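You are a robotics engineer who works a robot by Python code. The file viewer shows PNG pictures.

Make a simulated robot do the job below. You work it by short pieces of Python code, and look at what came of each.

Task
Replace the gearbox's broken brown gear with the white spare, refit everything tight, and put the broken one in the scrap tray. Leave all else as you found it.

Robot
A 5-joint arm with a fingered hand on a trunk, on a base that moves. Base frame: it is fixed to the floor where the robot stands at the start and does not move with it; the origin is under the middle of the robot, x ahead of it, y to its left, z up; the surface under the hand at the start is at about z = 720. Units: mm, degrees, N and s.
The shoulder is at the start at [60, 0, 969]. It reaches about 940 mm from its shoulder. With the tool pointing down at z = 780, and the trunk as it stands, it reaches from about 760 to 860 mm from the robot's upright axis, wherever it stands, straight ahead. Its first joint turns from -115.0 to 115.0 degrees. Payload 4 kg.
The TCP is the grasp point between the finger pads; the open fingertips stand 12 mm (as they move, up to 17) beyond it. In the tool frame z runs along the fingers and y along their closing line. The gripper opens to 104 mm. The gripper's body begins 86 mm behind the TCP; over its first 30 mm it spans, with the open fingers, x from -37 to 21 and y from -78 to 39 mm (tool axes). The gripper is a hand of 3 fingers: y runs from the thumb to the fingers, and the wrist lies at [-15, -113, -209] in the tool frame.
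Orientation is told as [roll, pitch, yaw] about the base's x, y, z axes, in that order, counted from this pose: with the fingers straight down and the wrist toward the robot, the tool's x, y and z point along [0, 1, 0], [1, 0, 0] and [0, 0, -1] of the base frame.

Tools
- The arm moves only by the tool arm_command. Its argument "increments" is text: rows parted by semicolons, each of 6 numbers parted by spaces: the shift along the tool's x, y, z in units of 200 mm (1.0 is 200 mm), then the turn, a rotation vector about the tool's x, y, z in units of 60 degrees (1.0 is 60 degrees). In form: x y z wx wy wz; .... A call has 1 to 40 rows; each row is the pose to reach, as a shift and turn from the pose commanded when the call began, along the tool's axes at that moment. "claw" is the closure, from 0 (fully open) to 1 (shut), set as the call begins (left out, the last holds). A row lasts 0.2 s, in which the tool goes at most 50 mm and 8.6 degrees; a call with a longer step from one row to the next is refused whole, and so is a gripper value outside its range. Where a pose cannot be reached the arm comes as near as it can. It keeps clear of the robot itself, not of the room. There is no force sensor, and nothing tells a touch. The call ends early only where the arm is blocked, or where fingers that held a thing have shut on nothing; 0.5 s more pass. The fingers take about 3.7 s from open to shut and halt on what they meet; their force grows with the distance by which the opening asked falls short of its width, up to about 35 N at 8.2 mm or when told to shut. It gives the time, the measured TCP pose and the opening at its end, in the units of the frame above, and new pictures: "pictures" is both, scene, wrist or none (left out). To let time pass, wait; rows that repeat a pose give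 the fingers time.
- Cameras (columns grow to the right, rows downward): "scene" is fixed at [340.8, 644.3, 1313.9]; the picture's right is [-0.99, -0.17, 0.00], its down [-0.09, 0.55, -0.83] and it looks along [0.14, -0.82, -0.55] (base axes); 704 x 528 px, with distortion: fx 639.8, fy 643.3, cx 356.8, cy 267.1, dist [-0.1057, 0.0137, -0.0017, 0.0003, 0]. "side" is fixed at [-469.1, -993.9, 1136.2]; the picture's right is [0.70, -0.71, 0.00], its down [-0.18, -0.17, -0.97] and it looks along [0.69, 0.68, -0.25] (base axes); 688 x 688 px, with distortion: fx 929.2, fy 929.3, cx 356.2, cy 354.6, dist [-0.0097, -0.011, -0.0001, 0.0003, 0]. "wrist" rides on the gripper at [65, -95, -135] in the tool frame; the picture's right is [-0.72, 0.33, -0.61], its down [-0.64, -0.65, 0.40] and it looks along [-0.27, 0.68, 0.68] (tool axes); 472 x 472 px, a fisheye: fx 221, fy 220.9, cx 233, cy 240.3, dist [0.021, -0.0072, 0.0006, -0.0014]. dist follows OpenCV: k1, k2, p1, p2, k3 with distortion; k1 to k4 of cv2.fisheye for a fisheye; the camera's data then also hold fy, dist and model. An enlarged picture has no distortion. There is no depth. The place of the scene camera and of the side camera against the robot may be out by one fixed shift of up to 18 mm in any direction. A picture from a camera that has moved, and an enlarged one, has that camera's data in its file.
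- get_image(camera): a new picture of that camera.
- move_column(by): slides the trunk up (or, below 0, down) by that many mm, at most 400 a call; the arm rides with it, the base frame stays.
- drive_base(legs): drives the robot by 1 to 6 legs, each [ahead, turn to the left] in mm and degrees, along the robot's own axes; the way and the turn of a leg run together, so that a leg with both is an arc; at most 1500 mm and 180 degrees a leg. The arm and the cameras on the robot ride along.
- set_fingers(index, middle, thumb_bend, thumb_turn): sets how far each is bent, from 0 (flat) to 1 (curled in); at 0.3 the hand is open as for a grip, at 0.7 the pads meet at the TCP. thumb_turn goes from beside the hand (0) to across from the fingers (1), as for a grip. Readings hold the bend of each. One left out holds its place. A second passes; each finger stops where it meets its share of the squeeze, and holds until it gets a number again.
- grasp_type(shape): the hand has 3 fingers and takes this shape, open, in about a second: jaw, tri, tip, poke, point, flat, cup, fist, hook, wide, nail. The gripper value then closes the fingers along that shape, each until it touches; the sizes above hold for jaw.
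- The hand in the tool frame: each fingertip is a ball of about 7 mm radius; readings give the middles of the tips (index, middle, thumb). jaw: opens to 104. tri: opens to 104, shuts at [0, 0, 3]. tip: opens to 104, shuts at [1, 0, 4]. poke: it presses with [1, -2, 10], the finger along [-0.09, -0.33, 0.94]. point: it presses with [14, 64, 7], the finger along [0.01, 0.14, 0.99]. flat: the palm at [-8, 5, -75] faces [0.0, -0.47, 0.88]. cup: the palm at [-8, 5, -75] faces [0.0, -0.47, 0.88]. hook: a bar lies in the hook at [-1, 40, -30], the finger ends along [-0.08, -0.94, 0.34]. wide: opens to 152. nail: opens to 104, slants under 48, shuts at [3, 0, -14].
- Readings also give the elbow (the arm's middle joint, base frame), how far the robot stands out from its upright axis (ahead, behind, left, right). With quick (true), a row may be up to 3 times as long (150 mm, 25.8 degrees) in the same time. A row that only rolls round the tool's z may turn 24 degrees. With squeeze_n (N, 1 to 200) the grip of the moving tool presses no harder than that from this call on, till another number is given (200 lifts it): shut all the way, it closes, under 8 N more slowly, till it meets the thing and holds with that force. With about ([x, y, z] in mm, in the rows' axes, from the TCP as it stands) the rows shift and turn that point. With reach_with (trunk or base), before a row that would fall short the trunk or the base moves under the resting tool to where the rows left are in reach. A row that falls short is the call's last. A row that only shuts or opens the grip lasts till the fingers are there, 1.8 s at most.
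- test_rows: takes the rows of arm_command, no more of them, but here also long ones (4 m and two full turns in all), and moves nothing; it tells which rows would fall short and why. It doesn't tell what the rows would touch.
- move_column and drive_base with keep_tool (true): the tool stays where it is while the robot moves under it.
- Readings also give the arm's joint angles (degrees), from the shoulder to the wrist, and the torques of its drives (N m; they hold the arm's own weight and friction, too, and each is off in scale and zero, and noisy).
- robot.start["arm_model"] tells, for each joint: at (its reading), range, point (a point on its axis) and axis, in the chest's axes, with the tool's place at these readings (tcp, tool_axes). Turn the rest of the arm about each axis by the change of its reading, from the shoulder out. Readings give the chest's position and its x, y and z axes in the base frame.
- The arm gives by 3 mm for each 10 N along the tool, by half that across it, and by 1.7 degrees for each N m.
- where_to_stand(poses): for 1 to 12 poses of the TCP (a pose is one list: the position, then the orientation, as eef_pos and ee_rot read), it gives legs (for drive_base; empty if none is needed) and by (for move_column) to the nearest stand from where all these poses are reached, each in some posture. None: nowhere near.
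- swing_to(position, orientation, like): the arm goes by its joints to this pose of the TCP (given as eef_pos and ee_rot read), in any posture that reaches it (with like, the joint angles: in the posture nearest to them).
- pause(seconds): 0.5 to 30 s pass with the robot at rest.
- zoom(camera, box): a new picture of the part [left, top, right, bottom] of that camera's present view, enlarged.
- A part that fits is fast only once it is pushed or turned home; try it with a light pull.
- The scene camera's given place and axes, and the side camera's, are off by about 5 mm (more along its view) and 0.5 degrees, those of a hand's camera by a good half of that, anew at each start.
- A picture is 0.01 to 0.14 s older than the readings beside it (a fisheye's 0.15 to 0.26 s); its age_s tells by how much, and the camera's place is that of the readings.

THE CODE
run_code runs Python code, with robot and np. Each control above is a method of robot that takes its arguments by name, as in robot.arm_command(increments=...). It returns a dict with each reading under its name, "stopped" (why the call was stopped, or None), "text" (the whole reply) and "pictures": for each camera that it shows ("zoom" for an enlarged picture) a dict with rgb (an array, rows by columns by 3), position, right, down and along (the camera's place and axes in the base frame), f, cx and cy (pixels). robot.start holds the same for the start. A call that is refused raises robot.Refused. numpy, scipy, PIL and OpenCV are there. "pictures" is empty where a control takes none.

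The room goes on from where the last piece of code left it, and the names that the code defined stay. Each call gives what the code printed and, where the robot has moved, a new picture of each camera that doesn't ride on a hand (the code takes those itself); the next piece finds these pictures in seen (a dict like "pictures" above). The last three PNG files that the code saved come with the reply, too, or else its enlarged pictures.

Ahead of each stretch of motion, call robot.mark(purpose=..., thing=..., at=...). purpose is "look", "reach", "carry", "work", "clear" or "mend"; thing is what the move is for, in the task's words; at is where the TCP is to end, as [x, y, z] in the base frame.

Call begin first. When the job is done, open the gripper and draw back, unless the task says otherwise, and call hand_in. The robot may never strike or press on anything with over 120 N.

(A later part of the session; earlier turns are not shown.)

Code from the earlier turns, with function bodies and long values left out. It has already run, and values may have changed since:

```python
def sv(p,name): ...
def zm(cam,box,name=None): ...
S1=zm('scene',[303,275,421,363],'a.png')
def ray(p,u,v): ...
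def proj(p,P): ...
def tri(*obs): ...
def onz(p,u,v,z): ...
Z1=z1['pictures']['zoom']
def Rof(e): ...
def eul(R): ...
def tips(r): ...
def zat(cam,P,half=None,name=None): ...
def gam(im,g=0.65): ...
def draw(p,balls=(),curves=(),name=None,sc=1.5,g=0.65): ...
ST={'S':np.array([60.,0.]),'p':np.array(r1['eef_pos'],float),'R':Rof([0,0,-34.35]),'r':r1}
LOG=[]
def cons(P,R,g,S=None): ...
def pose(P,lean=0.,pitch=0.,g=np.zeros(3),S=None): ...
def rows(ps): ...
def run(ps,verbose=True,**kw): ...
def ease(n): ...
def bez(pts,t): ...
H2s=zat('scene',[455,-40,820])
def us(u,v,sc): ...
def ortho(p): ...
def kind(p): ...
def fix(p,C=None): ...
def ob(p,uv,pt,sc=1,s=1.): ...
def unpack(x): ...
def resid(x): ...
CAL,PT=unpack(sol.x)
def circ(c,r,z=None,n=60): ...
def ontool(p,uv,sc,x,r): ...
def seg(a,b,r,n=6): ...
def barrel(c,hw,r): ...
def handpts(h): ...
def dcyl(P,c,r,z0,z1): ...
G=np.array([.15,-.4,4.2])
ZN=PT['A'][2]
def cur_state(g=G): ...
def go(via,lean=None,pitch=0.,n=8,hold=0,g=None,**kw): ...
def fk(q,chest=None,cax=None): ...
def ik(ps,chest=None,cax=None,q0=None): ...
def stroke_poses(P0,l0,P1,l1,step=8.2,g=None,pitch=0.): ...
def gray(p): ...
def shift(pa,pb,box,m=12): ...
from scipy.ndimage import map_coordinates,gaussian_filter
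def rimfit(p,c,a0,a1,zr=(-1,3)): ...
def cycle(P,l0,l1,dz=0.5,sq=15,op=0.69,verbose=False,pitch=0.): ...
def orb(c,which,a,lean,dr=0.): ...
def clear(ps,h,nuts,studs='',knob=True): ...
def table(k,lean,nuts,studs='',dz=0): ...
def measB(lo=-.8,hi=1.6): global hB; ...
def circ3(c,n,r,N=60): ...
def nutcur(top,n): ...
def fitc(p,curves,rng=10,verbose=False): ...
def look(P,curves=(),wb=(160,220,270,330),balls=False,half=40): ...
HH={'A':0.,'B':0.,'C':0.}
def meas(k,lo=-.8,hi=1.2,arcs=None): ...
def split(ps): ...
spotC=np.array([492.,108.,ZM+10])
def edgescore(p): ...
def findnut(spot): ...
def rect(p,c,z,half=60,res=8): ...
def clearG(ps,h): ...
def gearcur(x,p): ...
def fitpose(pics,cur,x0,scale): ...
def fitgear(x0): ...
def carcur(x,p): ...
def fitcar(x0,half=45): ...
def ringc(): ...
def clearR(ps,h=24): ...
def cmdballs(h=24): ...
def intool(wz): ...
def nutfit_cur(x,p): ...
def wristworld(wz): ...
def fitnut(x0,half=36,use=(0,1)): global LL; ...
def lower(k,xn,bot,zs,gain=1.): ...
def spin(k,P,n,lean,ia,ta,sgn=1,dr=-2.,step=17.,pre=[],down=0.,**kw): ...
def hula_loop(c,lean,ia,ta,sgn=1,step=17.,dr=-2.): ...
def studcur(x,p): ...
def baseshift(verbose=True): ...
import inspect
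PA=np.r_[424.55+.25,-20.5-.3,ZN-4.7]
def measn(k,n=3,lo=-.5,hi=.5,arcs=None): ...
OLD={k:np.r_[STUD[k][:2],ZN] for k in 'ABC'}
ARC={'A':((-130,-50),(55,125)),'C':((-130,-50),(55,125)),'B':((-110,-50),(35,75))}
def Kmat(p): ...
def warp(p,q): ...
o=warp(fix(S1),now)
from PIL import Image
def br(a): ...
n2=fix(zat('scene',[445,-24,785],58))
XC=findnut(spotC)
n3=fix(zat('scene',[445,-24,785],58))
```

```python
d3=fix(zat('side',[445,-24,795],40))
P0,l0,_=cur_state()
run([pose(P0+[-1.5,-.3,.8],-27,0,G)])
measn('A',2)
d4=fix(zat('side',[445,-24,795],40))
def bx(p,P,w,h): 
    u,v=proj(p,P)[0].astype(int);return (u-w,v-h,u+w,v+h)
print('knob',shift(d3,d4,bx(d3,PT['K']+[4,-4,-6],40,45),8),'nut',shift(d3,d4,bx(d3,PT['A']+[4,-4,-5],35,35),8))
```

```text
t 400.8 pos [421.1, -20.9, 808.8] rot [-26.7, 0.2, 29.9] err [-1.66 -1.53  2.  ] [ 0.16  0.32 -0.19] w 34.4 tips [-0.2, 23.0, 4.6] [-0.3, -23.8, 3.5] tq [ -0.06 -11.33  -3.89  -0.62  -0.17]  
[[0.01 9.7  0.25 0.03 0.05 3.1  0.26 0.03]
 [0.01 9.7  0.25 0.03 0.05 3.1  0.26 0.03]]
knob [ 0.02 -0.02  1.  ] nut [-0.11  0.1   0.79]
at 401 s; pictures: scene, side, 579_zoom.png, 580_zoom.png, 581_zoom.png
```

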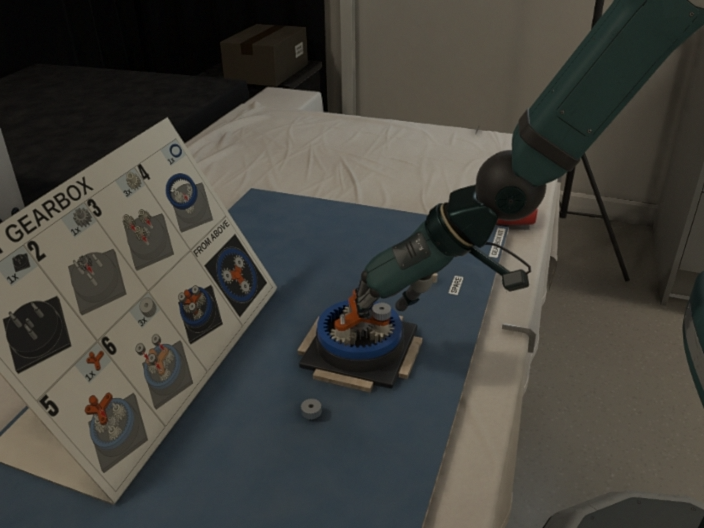

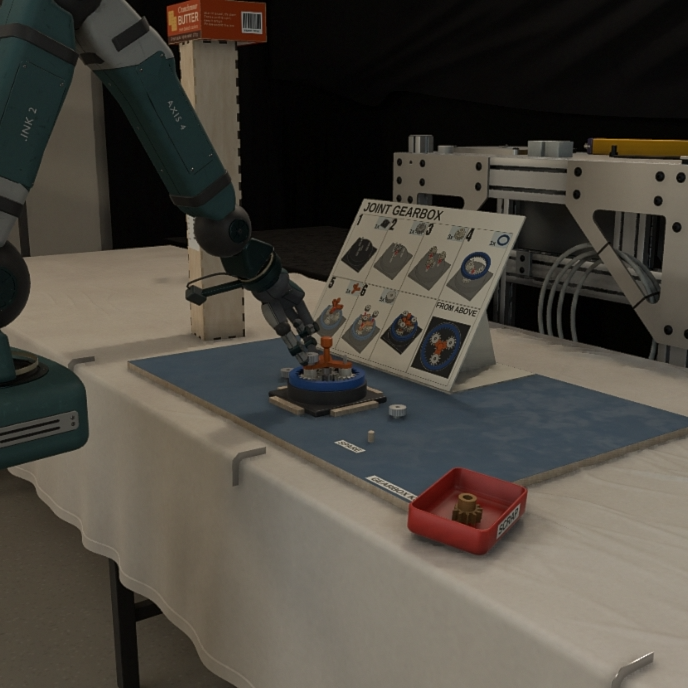

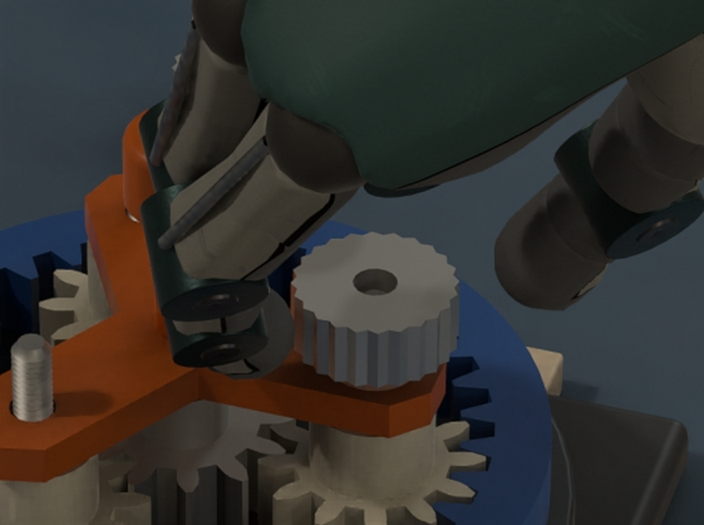

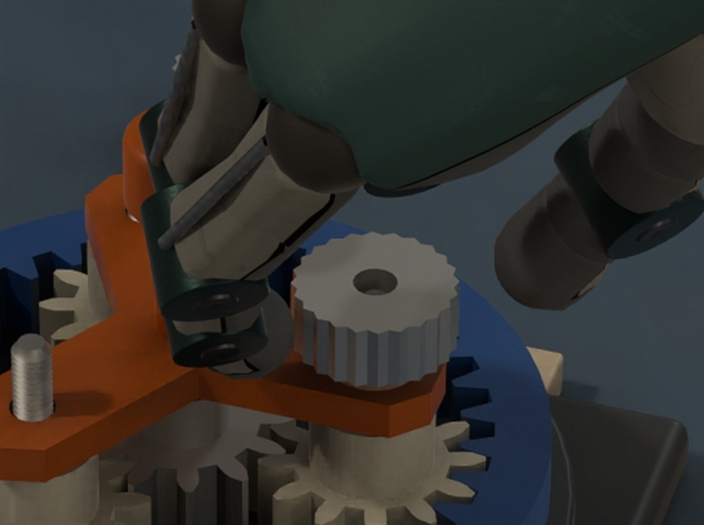

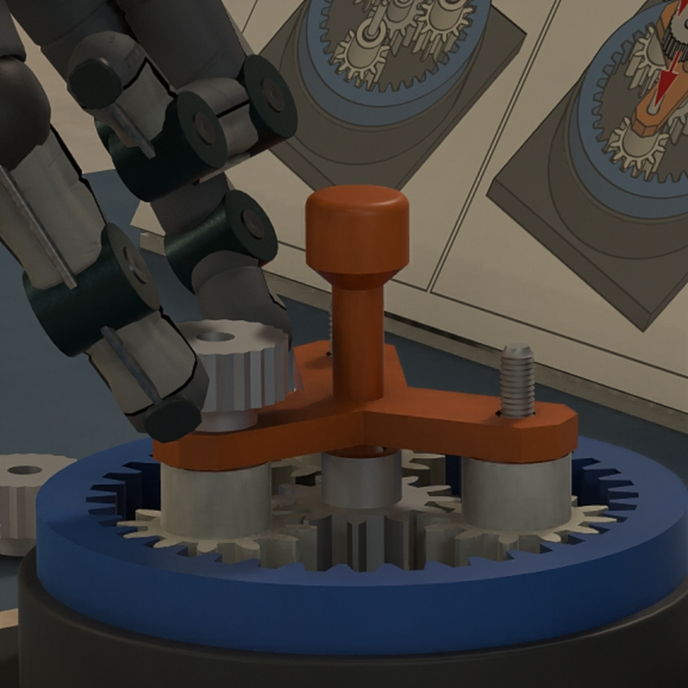

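```python
def sidephase(p,c,a0,a1,z=(-7,-2)):
    im=gray(p).astype(float);an=np.radians(np.arange(a0,a1,.5));v=0
    for zz in np.linspace(*z,12):
        uv=proj(p,np.stack([c[0]+12.15*np.cos(an),c[1]+12.15*np.sin(an),np.full_like(an,c[2]+zz)],1));v=v+map_coordinates(im,[uv[:,1],uv[:,0]],order=1)/12
    g=np.abs(gaussian_filter(v,1.5,order=1));v=v-gaussian_filter(v,20)
    w=np.hanning(len(an));c1=(v*w*np.exp(24j*an)).sum()/w.sum();c2=((g-g.mean())*w*np.exp(48j*an)).sum()/w.sum()
    return round(np.degrees(np.angle(c1))/24%15,1),round(abs(c1),1),round(np.degrees(np.angle(c2))/48%7.5,1)
REFA={}
def stage(k,tag):
    s=fix(zat('scene',PT[k],40));d=fix(zat('side',PT[k],40))
    if k not in REFA: REFA[k]=(s,d)
    s0,d0=REFA[k]
    print(tag,'rim',np.concatenate([rimfit(s,PT[k],*a,(-.6,.6)) for a in ARC[k]])[[0,1,3,4,5,7]],'hole s',shift(s0,s,bx(s0,PT[k],30,20),8),'hole d',shift(d0,d,bx(d0,PT[k],26,10),8),'sidephase',sidephase(d,PT[k],-115,-65))
    return s,d
stage('A','open')
robot.mark(purpose='work',thing='gearbox nut (near)',at=[424.6,-19.3,806.1])
Pc,lc,_=cur_state()
run(stroke_poses(Pc,lc,PA,-42));stage('A','back')
run([(ST['p'],ST['R'])],claw=1,squeeze_n=18);stage('A','closed')
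run(stroke_poses(PA,-42,PA,-22));s,d=stage('A','stroked')
```

```text
open rim [0.01 9.7  0.03 0.05 3.1  0.03] hole s [-0. -0.  1.] hole d [0.03 0.   1.  ] sidephase (np.float64(6.7), np.float64(5.5), np.float64(3.1))
t 401.8 pos [423.6, -17.5, 807.4] rot [-41.7, -0.1, 41.6] err [0.3  1.02 1.99] [ 0.29  0.13 -0.29] w 34.4 tips [-0.2, 23.0, 4.6] [-0.3, -23.8, 3.5] tq [  0.28 -10.8   -2.86  -0.65  -0.07]  
back rim [ 0.1  13.1   0.31  0.13 11.7   0.23] hole s [-4.    8.   -0.18] hole d [0.39 0.26 0.56] sidephase (np.float64(6.6), np.float64(5.3), np.float64(2.9))
t 403.3 pos [423.4, -18.3, 807.2] rot [-41.7, -0.3, 41.6] err [0.1  0.22 1.79] [ 0.42 -0.02 -0.29] w 20.8 tips [2.2, 15.9, 4.0] [0.2, -17.5, 2.9] tq [ -0.23 -11.04  -1.84  -0.47  -0.12]  
closed rim [-0.06 12.4   0.23  0.21  2.4   0.25] hole s [ 8.    8.   -0.19] hole d [ 1.49 -0.03  0.49] sidephase (np.float64(6.5), np.float64(5.7), np.float64(1.8))
t 404.6 pos [424.6, -17.2, 806.9] rot [-21.9, -0.2, 25.0] err [0.04 2.13 0.76] [ 0.18 -0.14  0.04] w 19.6 tips [1.7, 14.4, 3.5] [-2.6, -17.7, 3.0] tq [ -1.18 -11.49  -2.5   -0.28  -0.06]  
stroked rim [-0.09  9.    0.04 -0.07  2.4   0.03] hole s [0.2  0.61 0.99] hole d [1.14 0.63 0.69] sidephase (np.float64(5.9), np.float64(5.3), np.float64(2.2))
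at 405 s; pictures: scene, side, 590_zoom.png, 592_zoom.png, 593_zoom.png
```

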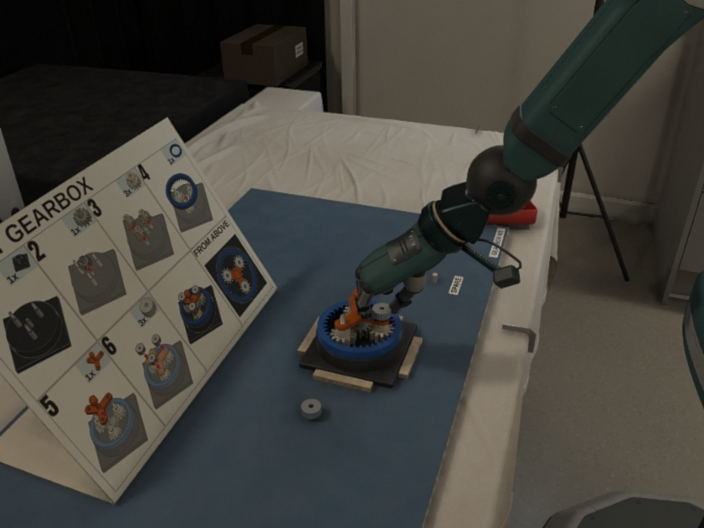

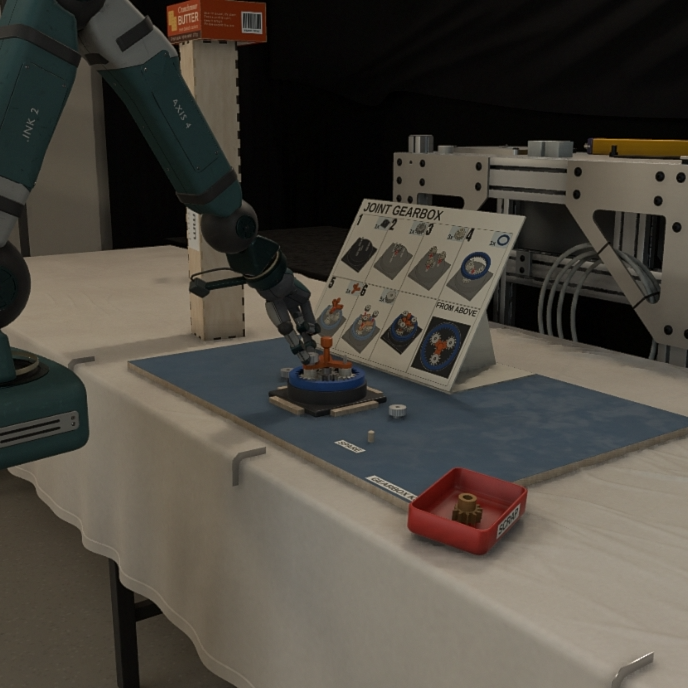

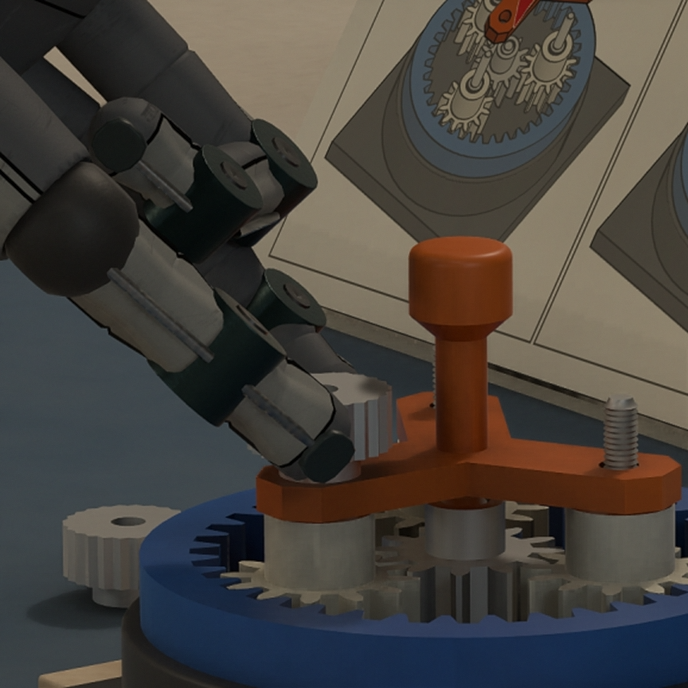

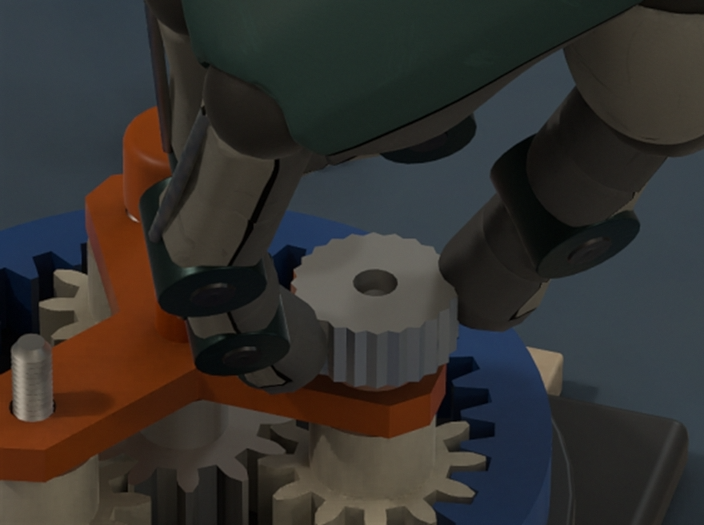

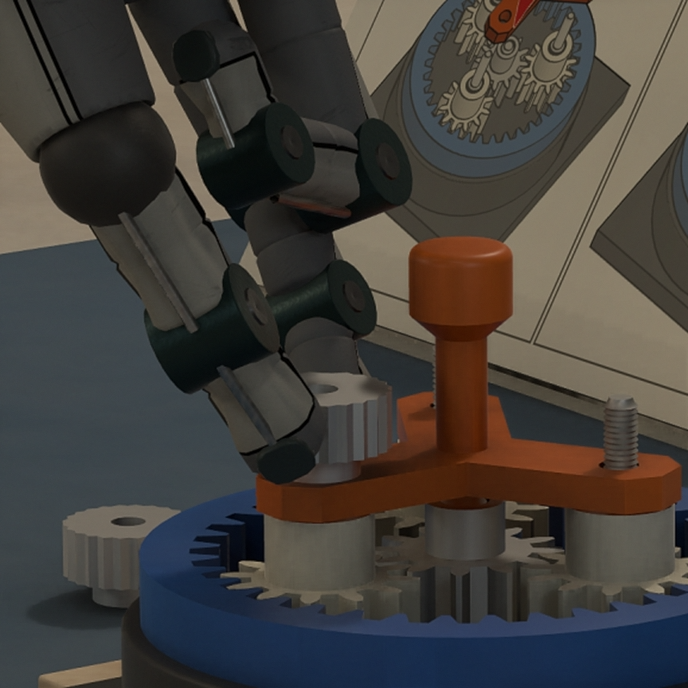

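```python
robot.mark(purpose='clear',thing='gearbox nut (near)',at=list(np.round(ST['p'],1)))
run([(ST['p'],ST['R'])],claw=.69)
s,d=stage('A','released')
nw=fix(zat('scene',[450,-15,760],90));oz=warp(fix(Z1),nw)
Image.fromarray(br(nw['rgb'])).resize((1408,1050)).save('a.png');Image.fromarray(br(oz['rgb'])).resize((1408,1050)).save('b.png')
n4=fix(zat('scene',[445,-24,785],58))
a=np.hstack([o['rgb'][198:238,432:492],n4['rgb'][194:234,428:488]]);Image.fromarray(br(a)).resize((1440,480),Image.BICUBIC).save('c.png')
```

```text
t 405.8 pos [423.7, -19.3, 806.3] rot [-21.9, 0.0, 24.9] err [-0.86  0.03  0.16] [ 0.09  0.04 -0.06] w 32.3 tips [-0.3, 24.1, 4.5] [-0.6, -23.5, 3.2] tq [  0.26 -11.77  -3.74  -0.64  -0.2 ]  
released rim [0.01 9.4  0.04 0.05 2.8  0.03] hole s [0.14 0.04 0.98] hole d [-5.78  5.97  0.58] sidephase (np.float64(6.4), np.float64(5.7), np.float64(3.1))
at 406 s; pictures: scene, side, a.png, b.png, c.png
```

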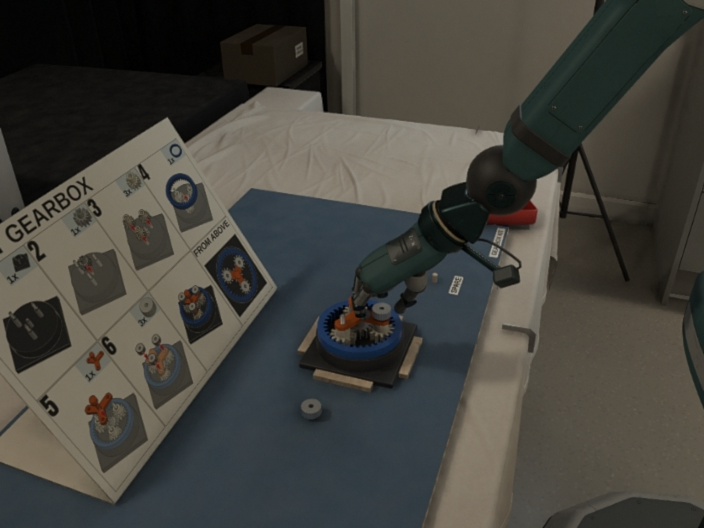

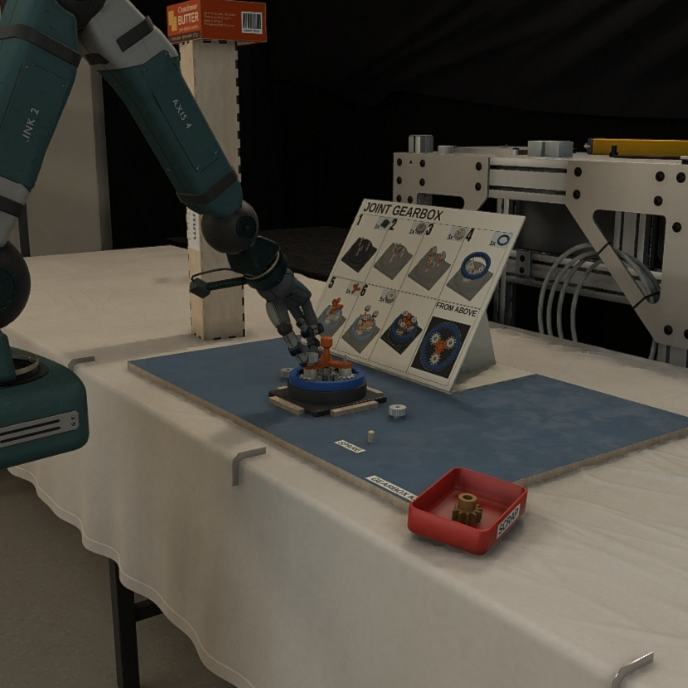

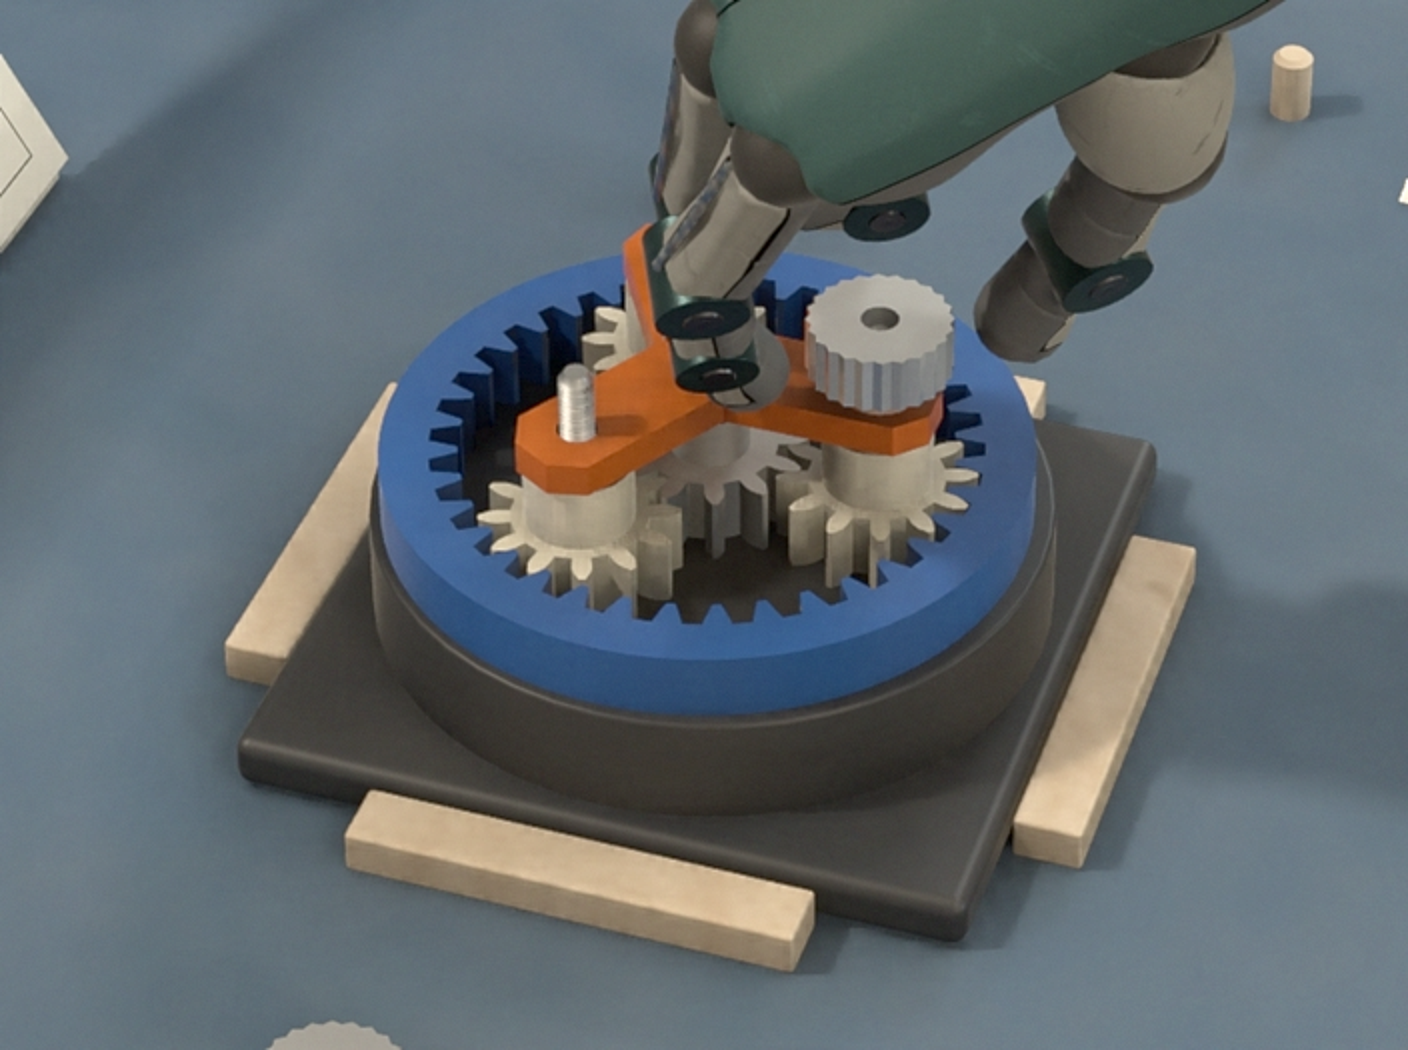

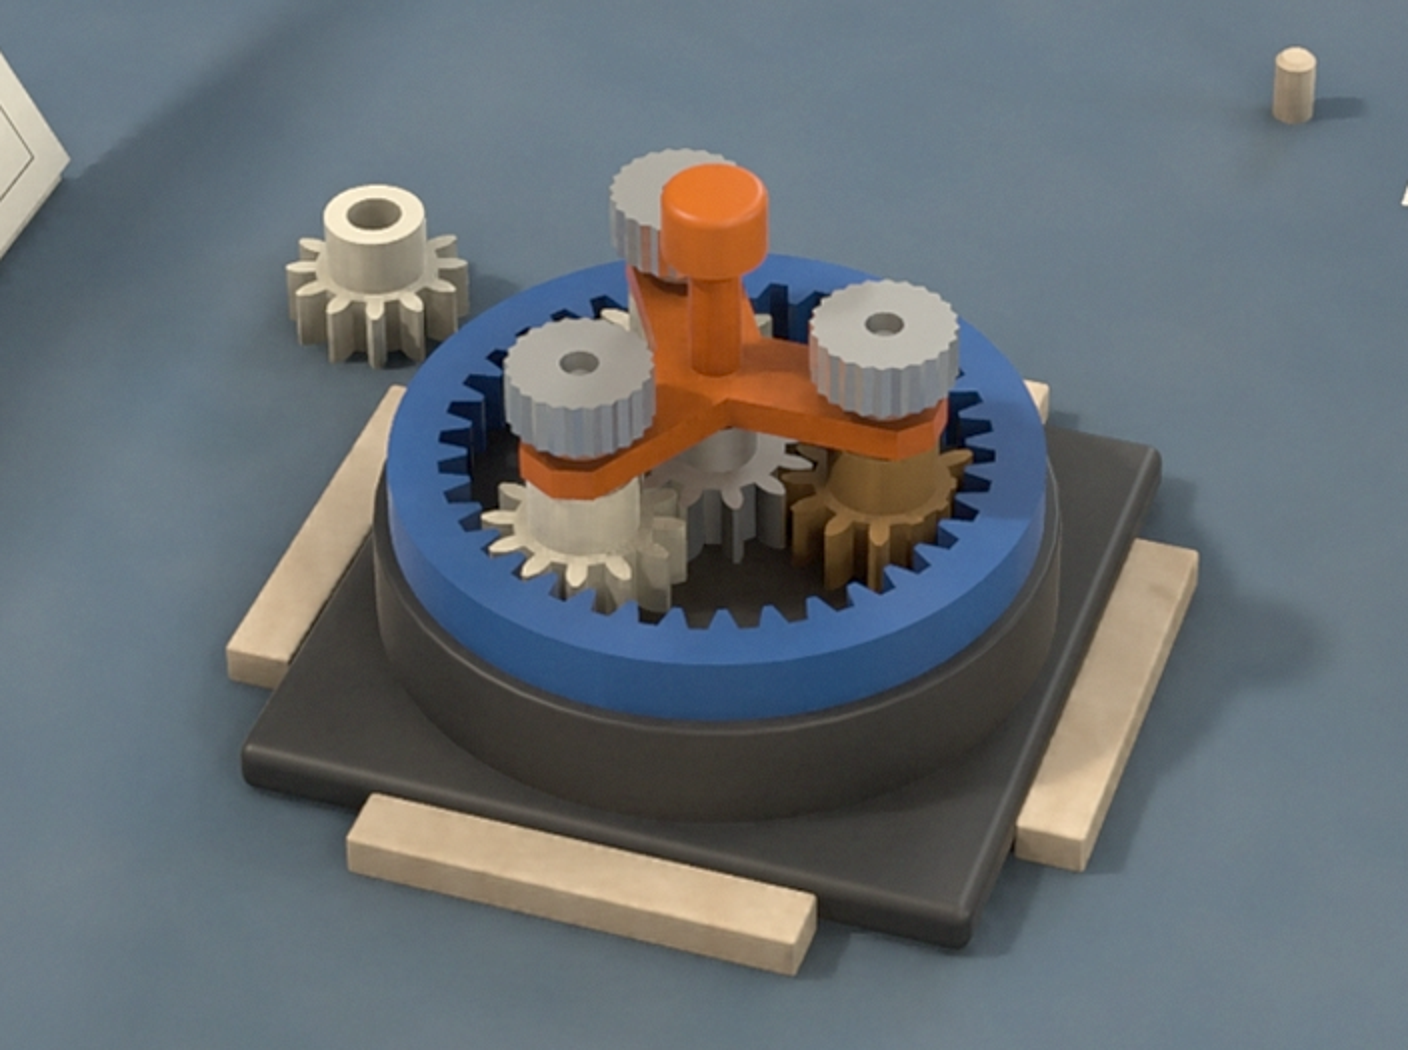

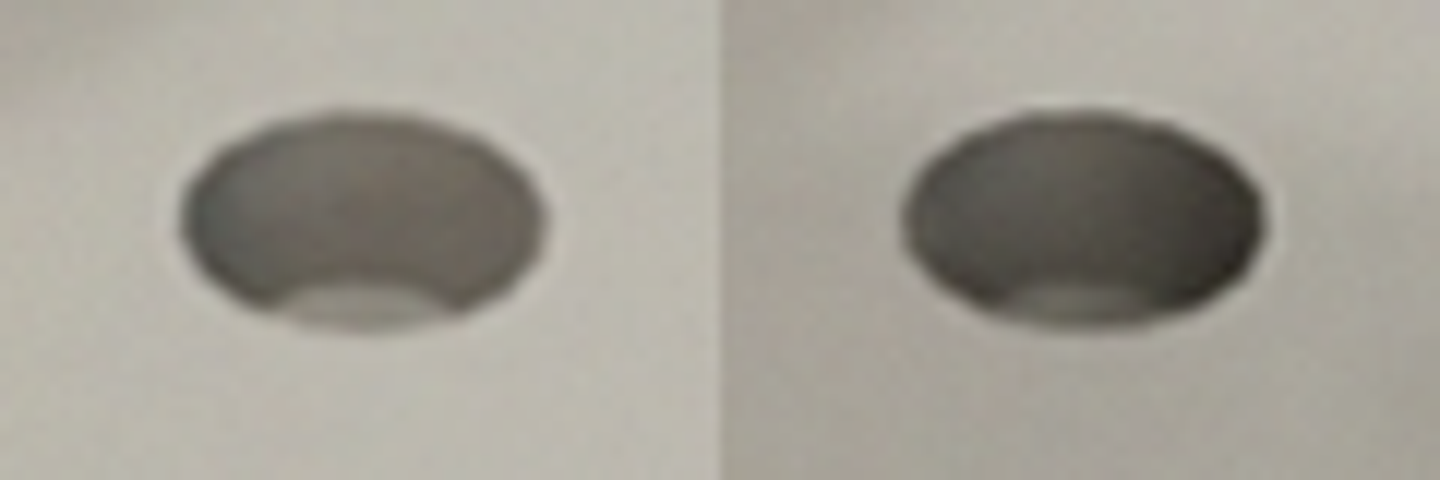

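```python
def rigid(oz,nw,cs=((128,378),(478,456),(570,228))):
    A=[];b=[]
    for u,v in cs:
        sh=shift(oz,nw,(u-16,v-16,u+16,v+18),8);X0=onz(oz,u,v,738);X1=onz(nw,u+sh[0],v+sh[1],738);r=X0[:2]-[453,-24]
        A+=[[1,0,-r[1]],[0,1,r[0]]];b+=list((X1-X0)[:2])
    x,*_=np.linalg.lstsq(np.array(A),np.array(b),rcond=None);print('shift',x[:2],'deg',np.degrees(x[2]),'res',np.array(A)@x-b)
    return lambda P:np.array(P)+np.r_[x[0]-x[2]*(P[1]+24),x[1]+x[2]*(P[0]-453),0]
T=rigid(oz,nw)
NEW={k:T(OLD[k]) for k in 'ABC'};print(NEW)
print(np.concatenate([rimfit(oz,OLD['A'],*a,(-.7,.5)) for a in ARC['A']]),np.concatenate([rimfit(nw,NEW['A'],*a,(-.7,.5)) for a in ARC['A']]))
print(np.concatenate([rimfit(fix(S1),OLD['A'],*a,(-.7,.5)) for a in ARC['A']]),np.concatenate([rimfit(n4,NEW['A'],*a,(-.7,.5)) for a in ARC['A']]))
def holeprof(p,c):
    im=gray(p).astype(float);u,v=proj(p,c)[0];ppm=(proj(p,c)[0]-proj(p,c+[0,0,1])[0])[1]
    t=np.arange(-4,4,.02);pr=np.mean([map_coordinates(im,[v+t*ppm,np.full_like(t,u+du*ppm)],order=3) for du in np.linspace(-.9,.9,9)],0)
    g=np.gradient(pr);top=t[g.argmin()];m=(t>.7)&(t<2.0);st=t[m][g[m].argmax()];return round(top,2),round(st,2),round(st-top,2)
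print(holeprof(fix(S1),OLD['A']),holeprof(fix(H2s),OLD['A']),holeprof(n4,NEW['A']),holeprof(n3,NEW['A']),holeprof(n2,NEW['A']),holeprof(REFA['A'][0],NEW['A']))
```

```text
shift [ 0.99 -1.45] deg 0.09302228622430875 res [-0.04 -0.01  0.02 -0.01  0.02  0.03]
{'A': array([424.42, -20.89, 806.89]), 'B': array([464.83, -53.62, 806.89]), 'C': array([472.73,  -2.18, 806.89])}
[-0.11  7.4   0.22  0.08 -0.14 12.1   0.24  0.09] [-0.2  10.6   0.2   0.09 -0.21  0.8   0.2   0.06]
[-0.15  6.9   0.24  0.05 -0.12 12.8   0.24  0.04] [-0.29 11.    0.22  0.05 -0.28  1.    0.23  0.04]
(np.float64(-2.32), np.float64(1.6), np.float64(3.92)) (np.float64(-2.32), np.float64(1.64), np.float64(3.96)) (np.float64(-2.22), np.float64(1.76), np.float64(3.98)) (np.float64(-2.22), np.float64(1.74), np.float64(3.96)) (np.float64(-2.06), np.float64(1.74), np.float64(3.8)) (np.float64(-2.18), np.float64(1.74), np.float64(3.92))
at 406 s; pictures: none, as the robot has not moved
```

```python
HH['A']=0.03
P0,l0,_=cur_state();Pn=np.r_[XC[0]+.25,XC[1]-.1,741.0]
via=[P0+[-10,18,45],np.array([470,80,835.]),Pn+[0,0,60],Pn]
n=14;ts=ease(n)
ps=[pose(bez([P0]+via,t),l0+(-8-l0)*t,0,G) for t in ts]
fine=[pose(bez([P0]+via,t),l0+(-8-l0)*t,0,G) for t in np.linspace(0,1,41)]
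print(np.round([clear(p,24,'A','BC') for p in fine],1));print(np.round(min(clearR(p) for p in fine[3:]),1))
print(robot.test_rows(increments=rows(ps))['text'][:200])
print(eul(ps[-1][1]))
```

```text
[ 3.4  3.3  3.5  4.6  6.1  7.9  9.8 11.7 13.7 15.9 18.2 20.7 23.4 26.5 29.9 33.6 37.5 41.6 45.6 49.8 54.  55.9 57.8 59.9 62.2 64.6 67.2 69.6 71.  72.4 73.9
 75.6 77.3 78.7 80.  81.2 82.2 83.  83.9 84.9 86. ]
17.6
every row is in reach
fingertips at the last pose, as now bent (base frame): [[514.0, 116.0, 742.0], [488.0, 105.0, 795.0], [469.0, 99.0, 743.0]]
[-8.    0.   20.98]
at 406 s; pictures: scene, side
```

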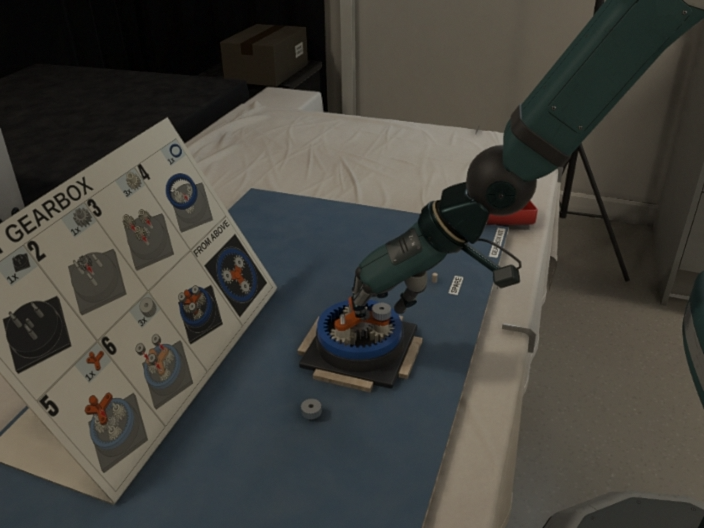

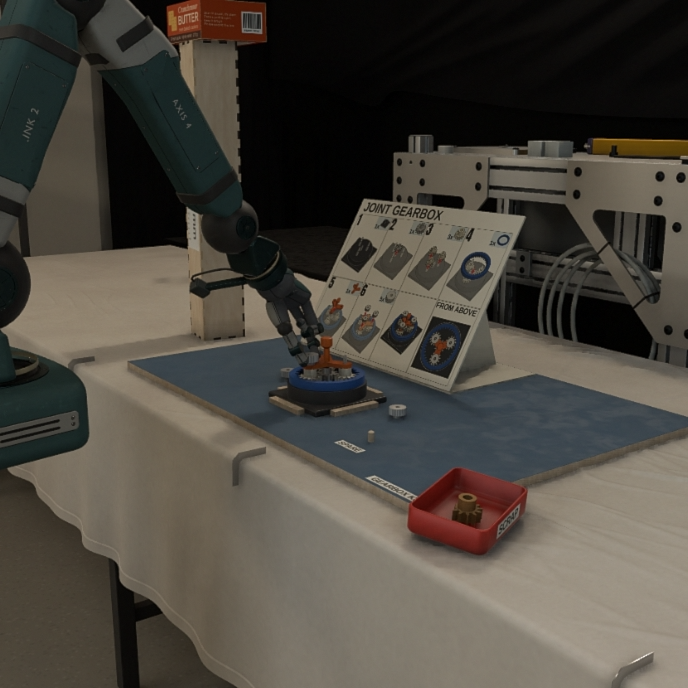

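```python
robot.mark(purpose='reach',thing='gearbox nut (far left)',at=list(np.round(ps[-1][0],1)))
run(ps)
x,b=fitnut([XC[0],XC[1],746.0,0,0])
r=ST['r'];print(np.array(r['eef_pos'])+Rof(r['ee_rot'])@G)
```

```text
t 408.9 pos [490.5, 108.7, 744.6] rot [-7.9, 0.0, 20.8] err [-1.94  0.72 -0.58] [ 0.09  0.04 -0.18] w 32.1 tips [-0.3, 24.1, 4.5] [-0.6, -23.5, 3.2] tq [  0.61 -16.42  -3.05  -0.67  -0.13]  
nut [491.94 107.57 746.02  -1.18   0.77] q 1.23 bottom [491.74 107.26 731.02]
[490.28 108.16 740.42]
at 409 s; pictures: scene, side, c.png, a.png, b.png
```

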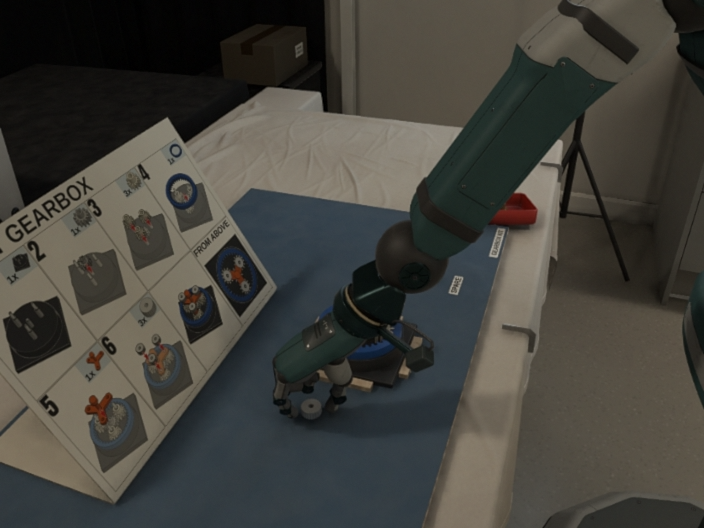

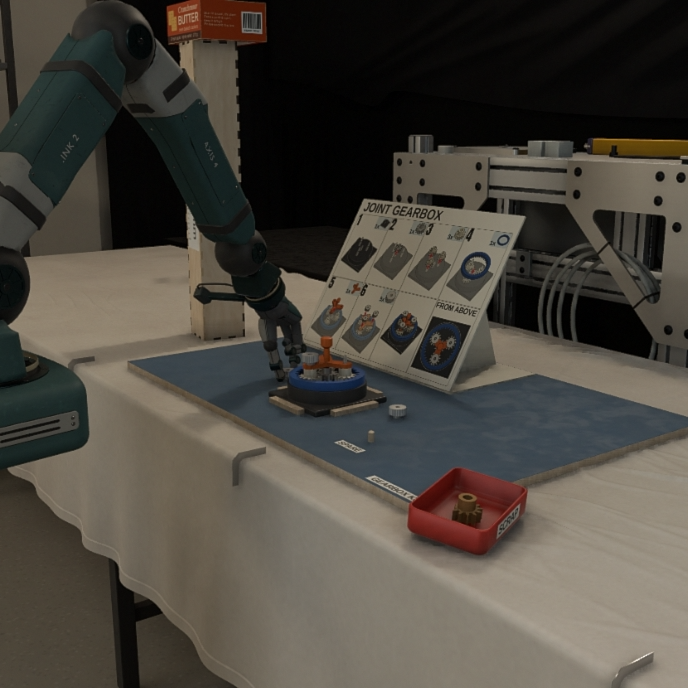

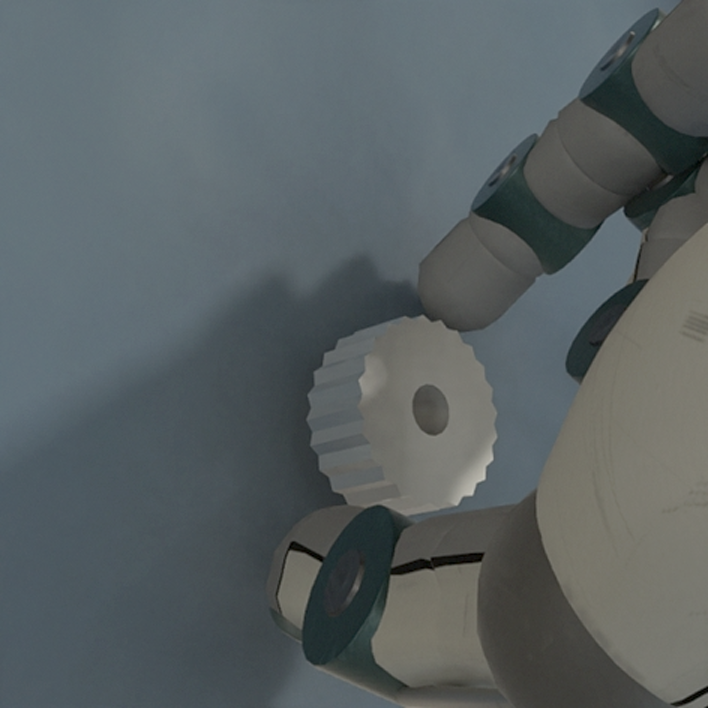

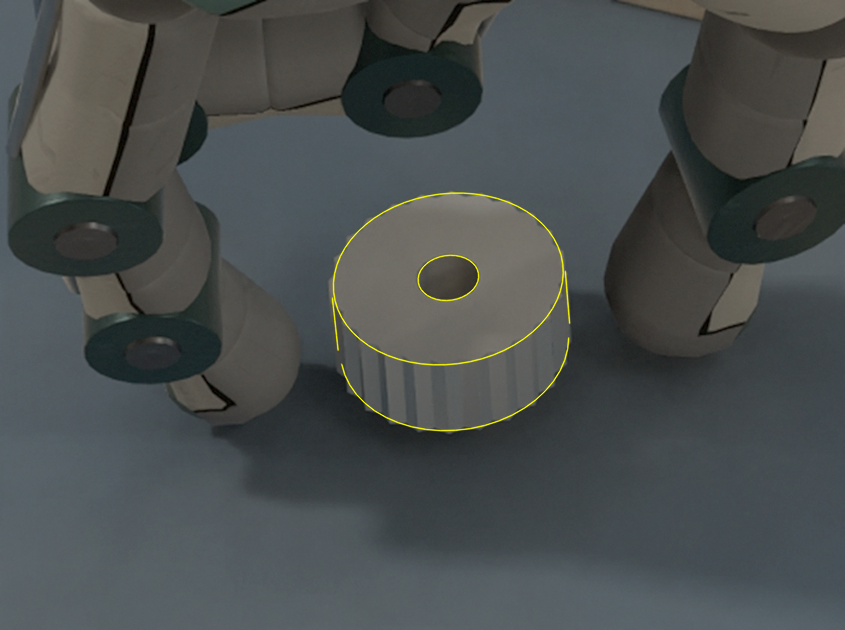

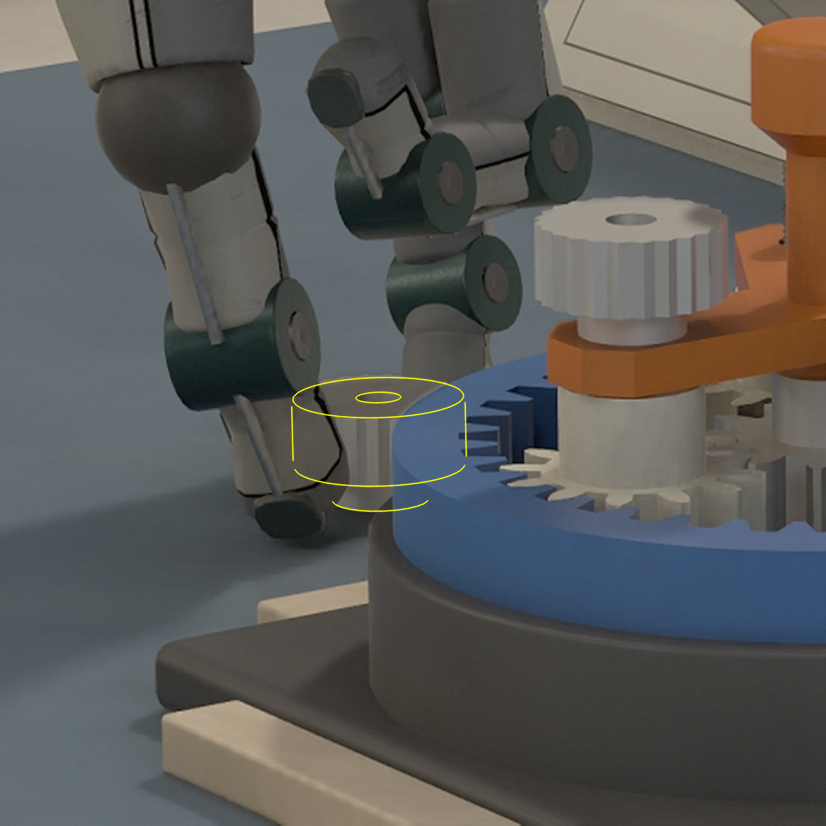

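```python
P0,l0,_=cur_state();P1=P0+[.6,-.4,0]
Pe=np.r_[PT['C'][0]+.3,PT['C'][1]+.3,817.4]
via=[P1+[0,0,70],Pe+[8,55,22],Pe+[0,6,14],Pe]
fine=[pose(bez([P1]+via,t),-8,0,G) for t in np.linspace(0,1,31)]
cl=[clear(p,17,'A','B') for p in fine];print(np.round(cl,1))
print([round(clear(pose(Pe-[0,0,z],-8,0,G),17,'A','B'),1) for z in (0,4,8,12,15)])
assert min(cl)>2.5
r=run([pose(P1,-8,0,G)],claw=1,squeeze_n=12)
assert 15<r['grip_width']<25
robot.mark(purpose='carry',thing='gearbox nut (far left)',at=[473.5,-1.,809.])
go(via,-8,n=13)
xn,bot=fitnut([Pe[0],Pe[1],Pe[2]+5,0,0])
```

```text
[99.  98.7 97.9 97.  94.7 92.1 89.1 86.  82.8 79.3 75.  70.6 66.2 61.9 57.4 53.  48.7 44.5 40.5 36.6 32.7 28.3 23.9 19.9 16.2 12.9  9.9  7.4  5.3  3.7  2.7]
[np.float64(2.7), np.float64(2.6), np.float64(1.0), np.float64(1.0), np.float64(1.0)]
t 409.6 pos [493.2, 107.8, 745.6] rot [-7.8, 0.2, 20.8] err [0.16 0.22 0.42] [ 0.12  0.26 -0.13] w 19.5 tips [0.3, 18.2, 5.5] [0.2, -19.5, 3.4] tq [  0.17 -16.57  -3.39  -0.44  -0.16]  
t 412.4 pos [473.9, -1.9, 820.9] rot [-7.9, 0.1, 9.5] err [ 0.38 -0.9  -0.68] [ 0.08  0.12 -0.12] w 20.0 tips [-0.3, 16.6, 3.2] [0.7, -17.6, 3.1] tq [  0.47 -14.    -4.21  -0.69  -0.24]  
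nut [472.02  -2.23 823.31   0.12   0.55] q 1.35 bottom [471.88  -2.2  808.31]
at 412 s; pictures: scene, side, c.png, a.png, b.png
```

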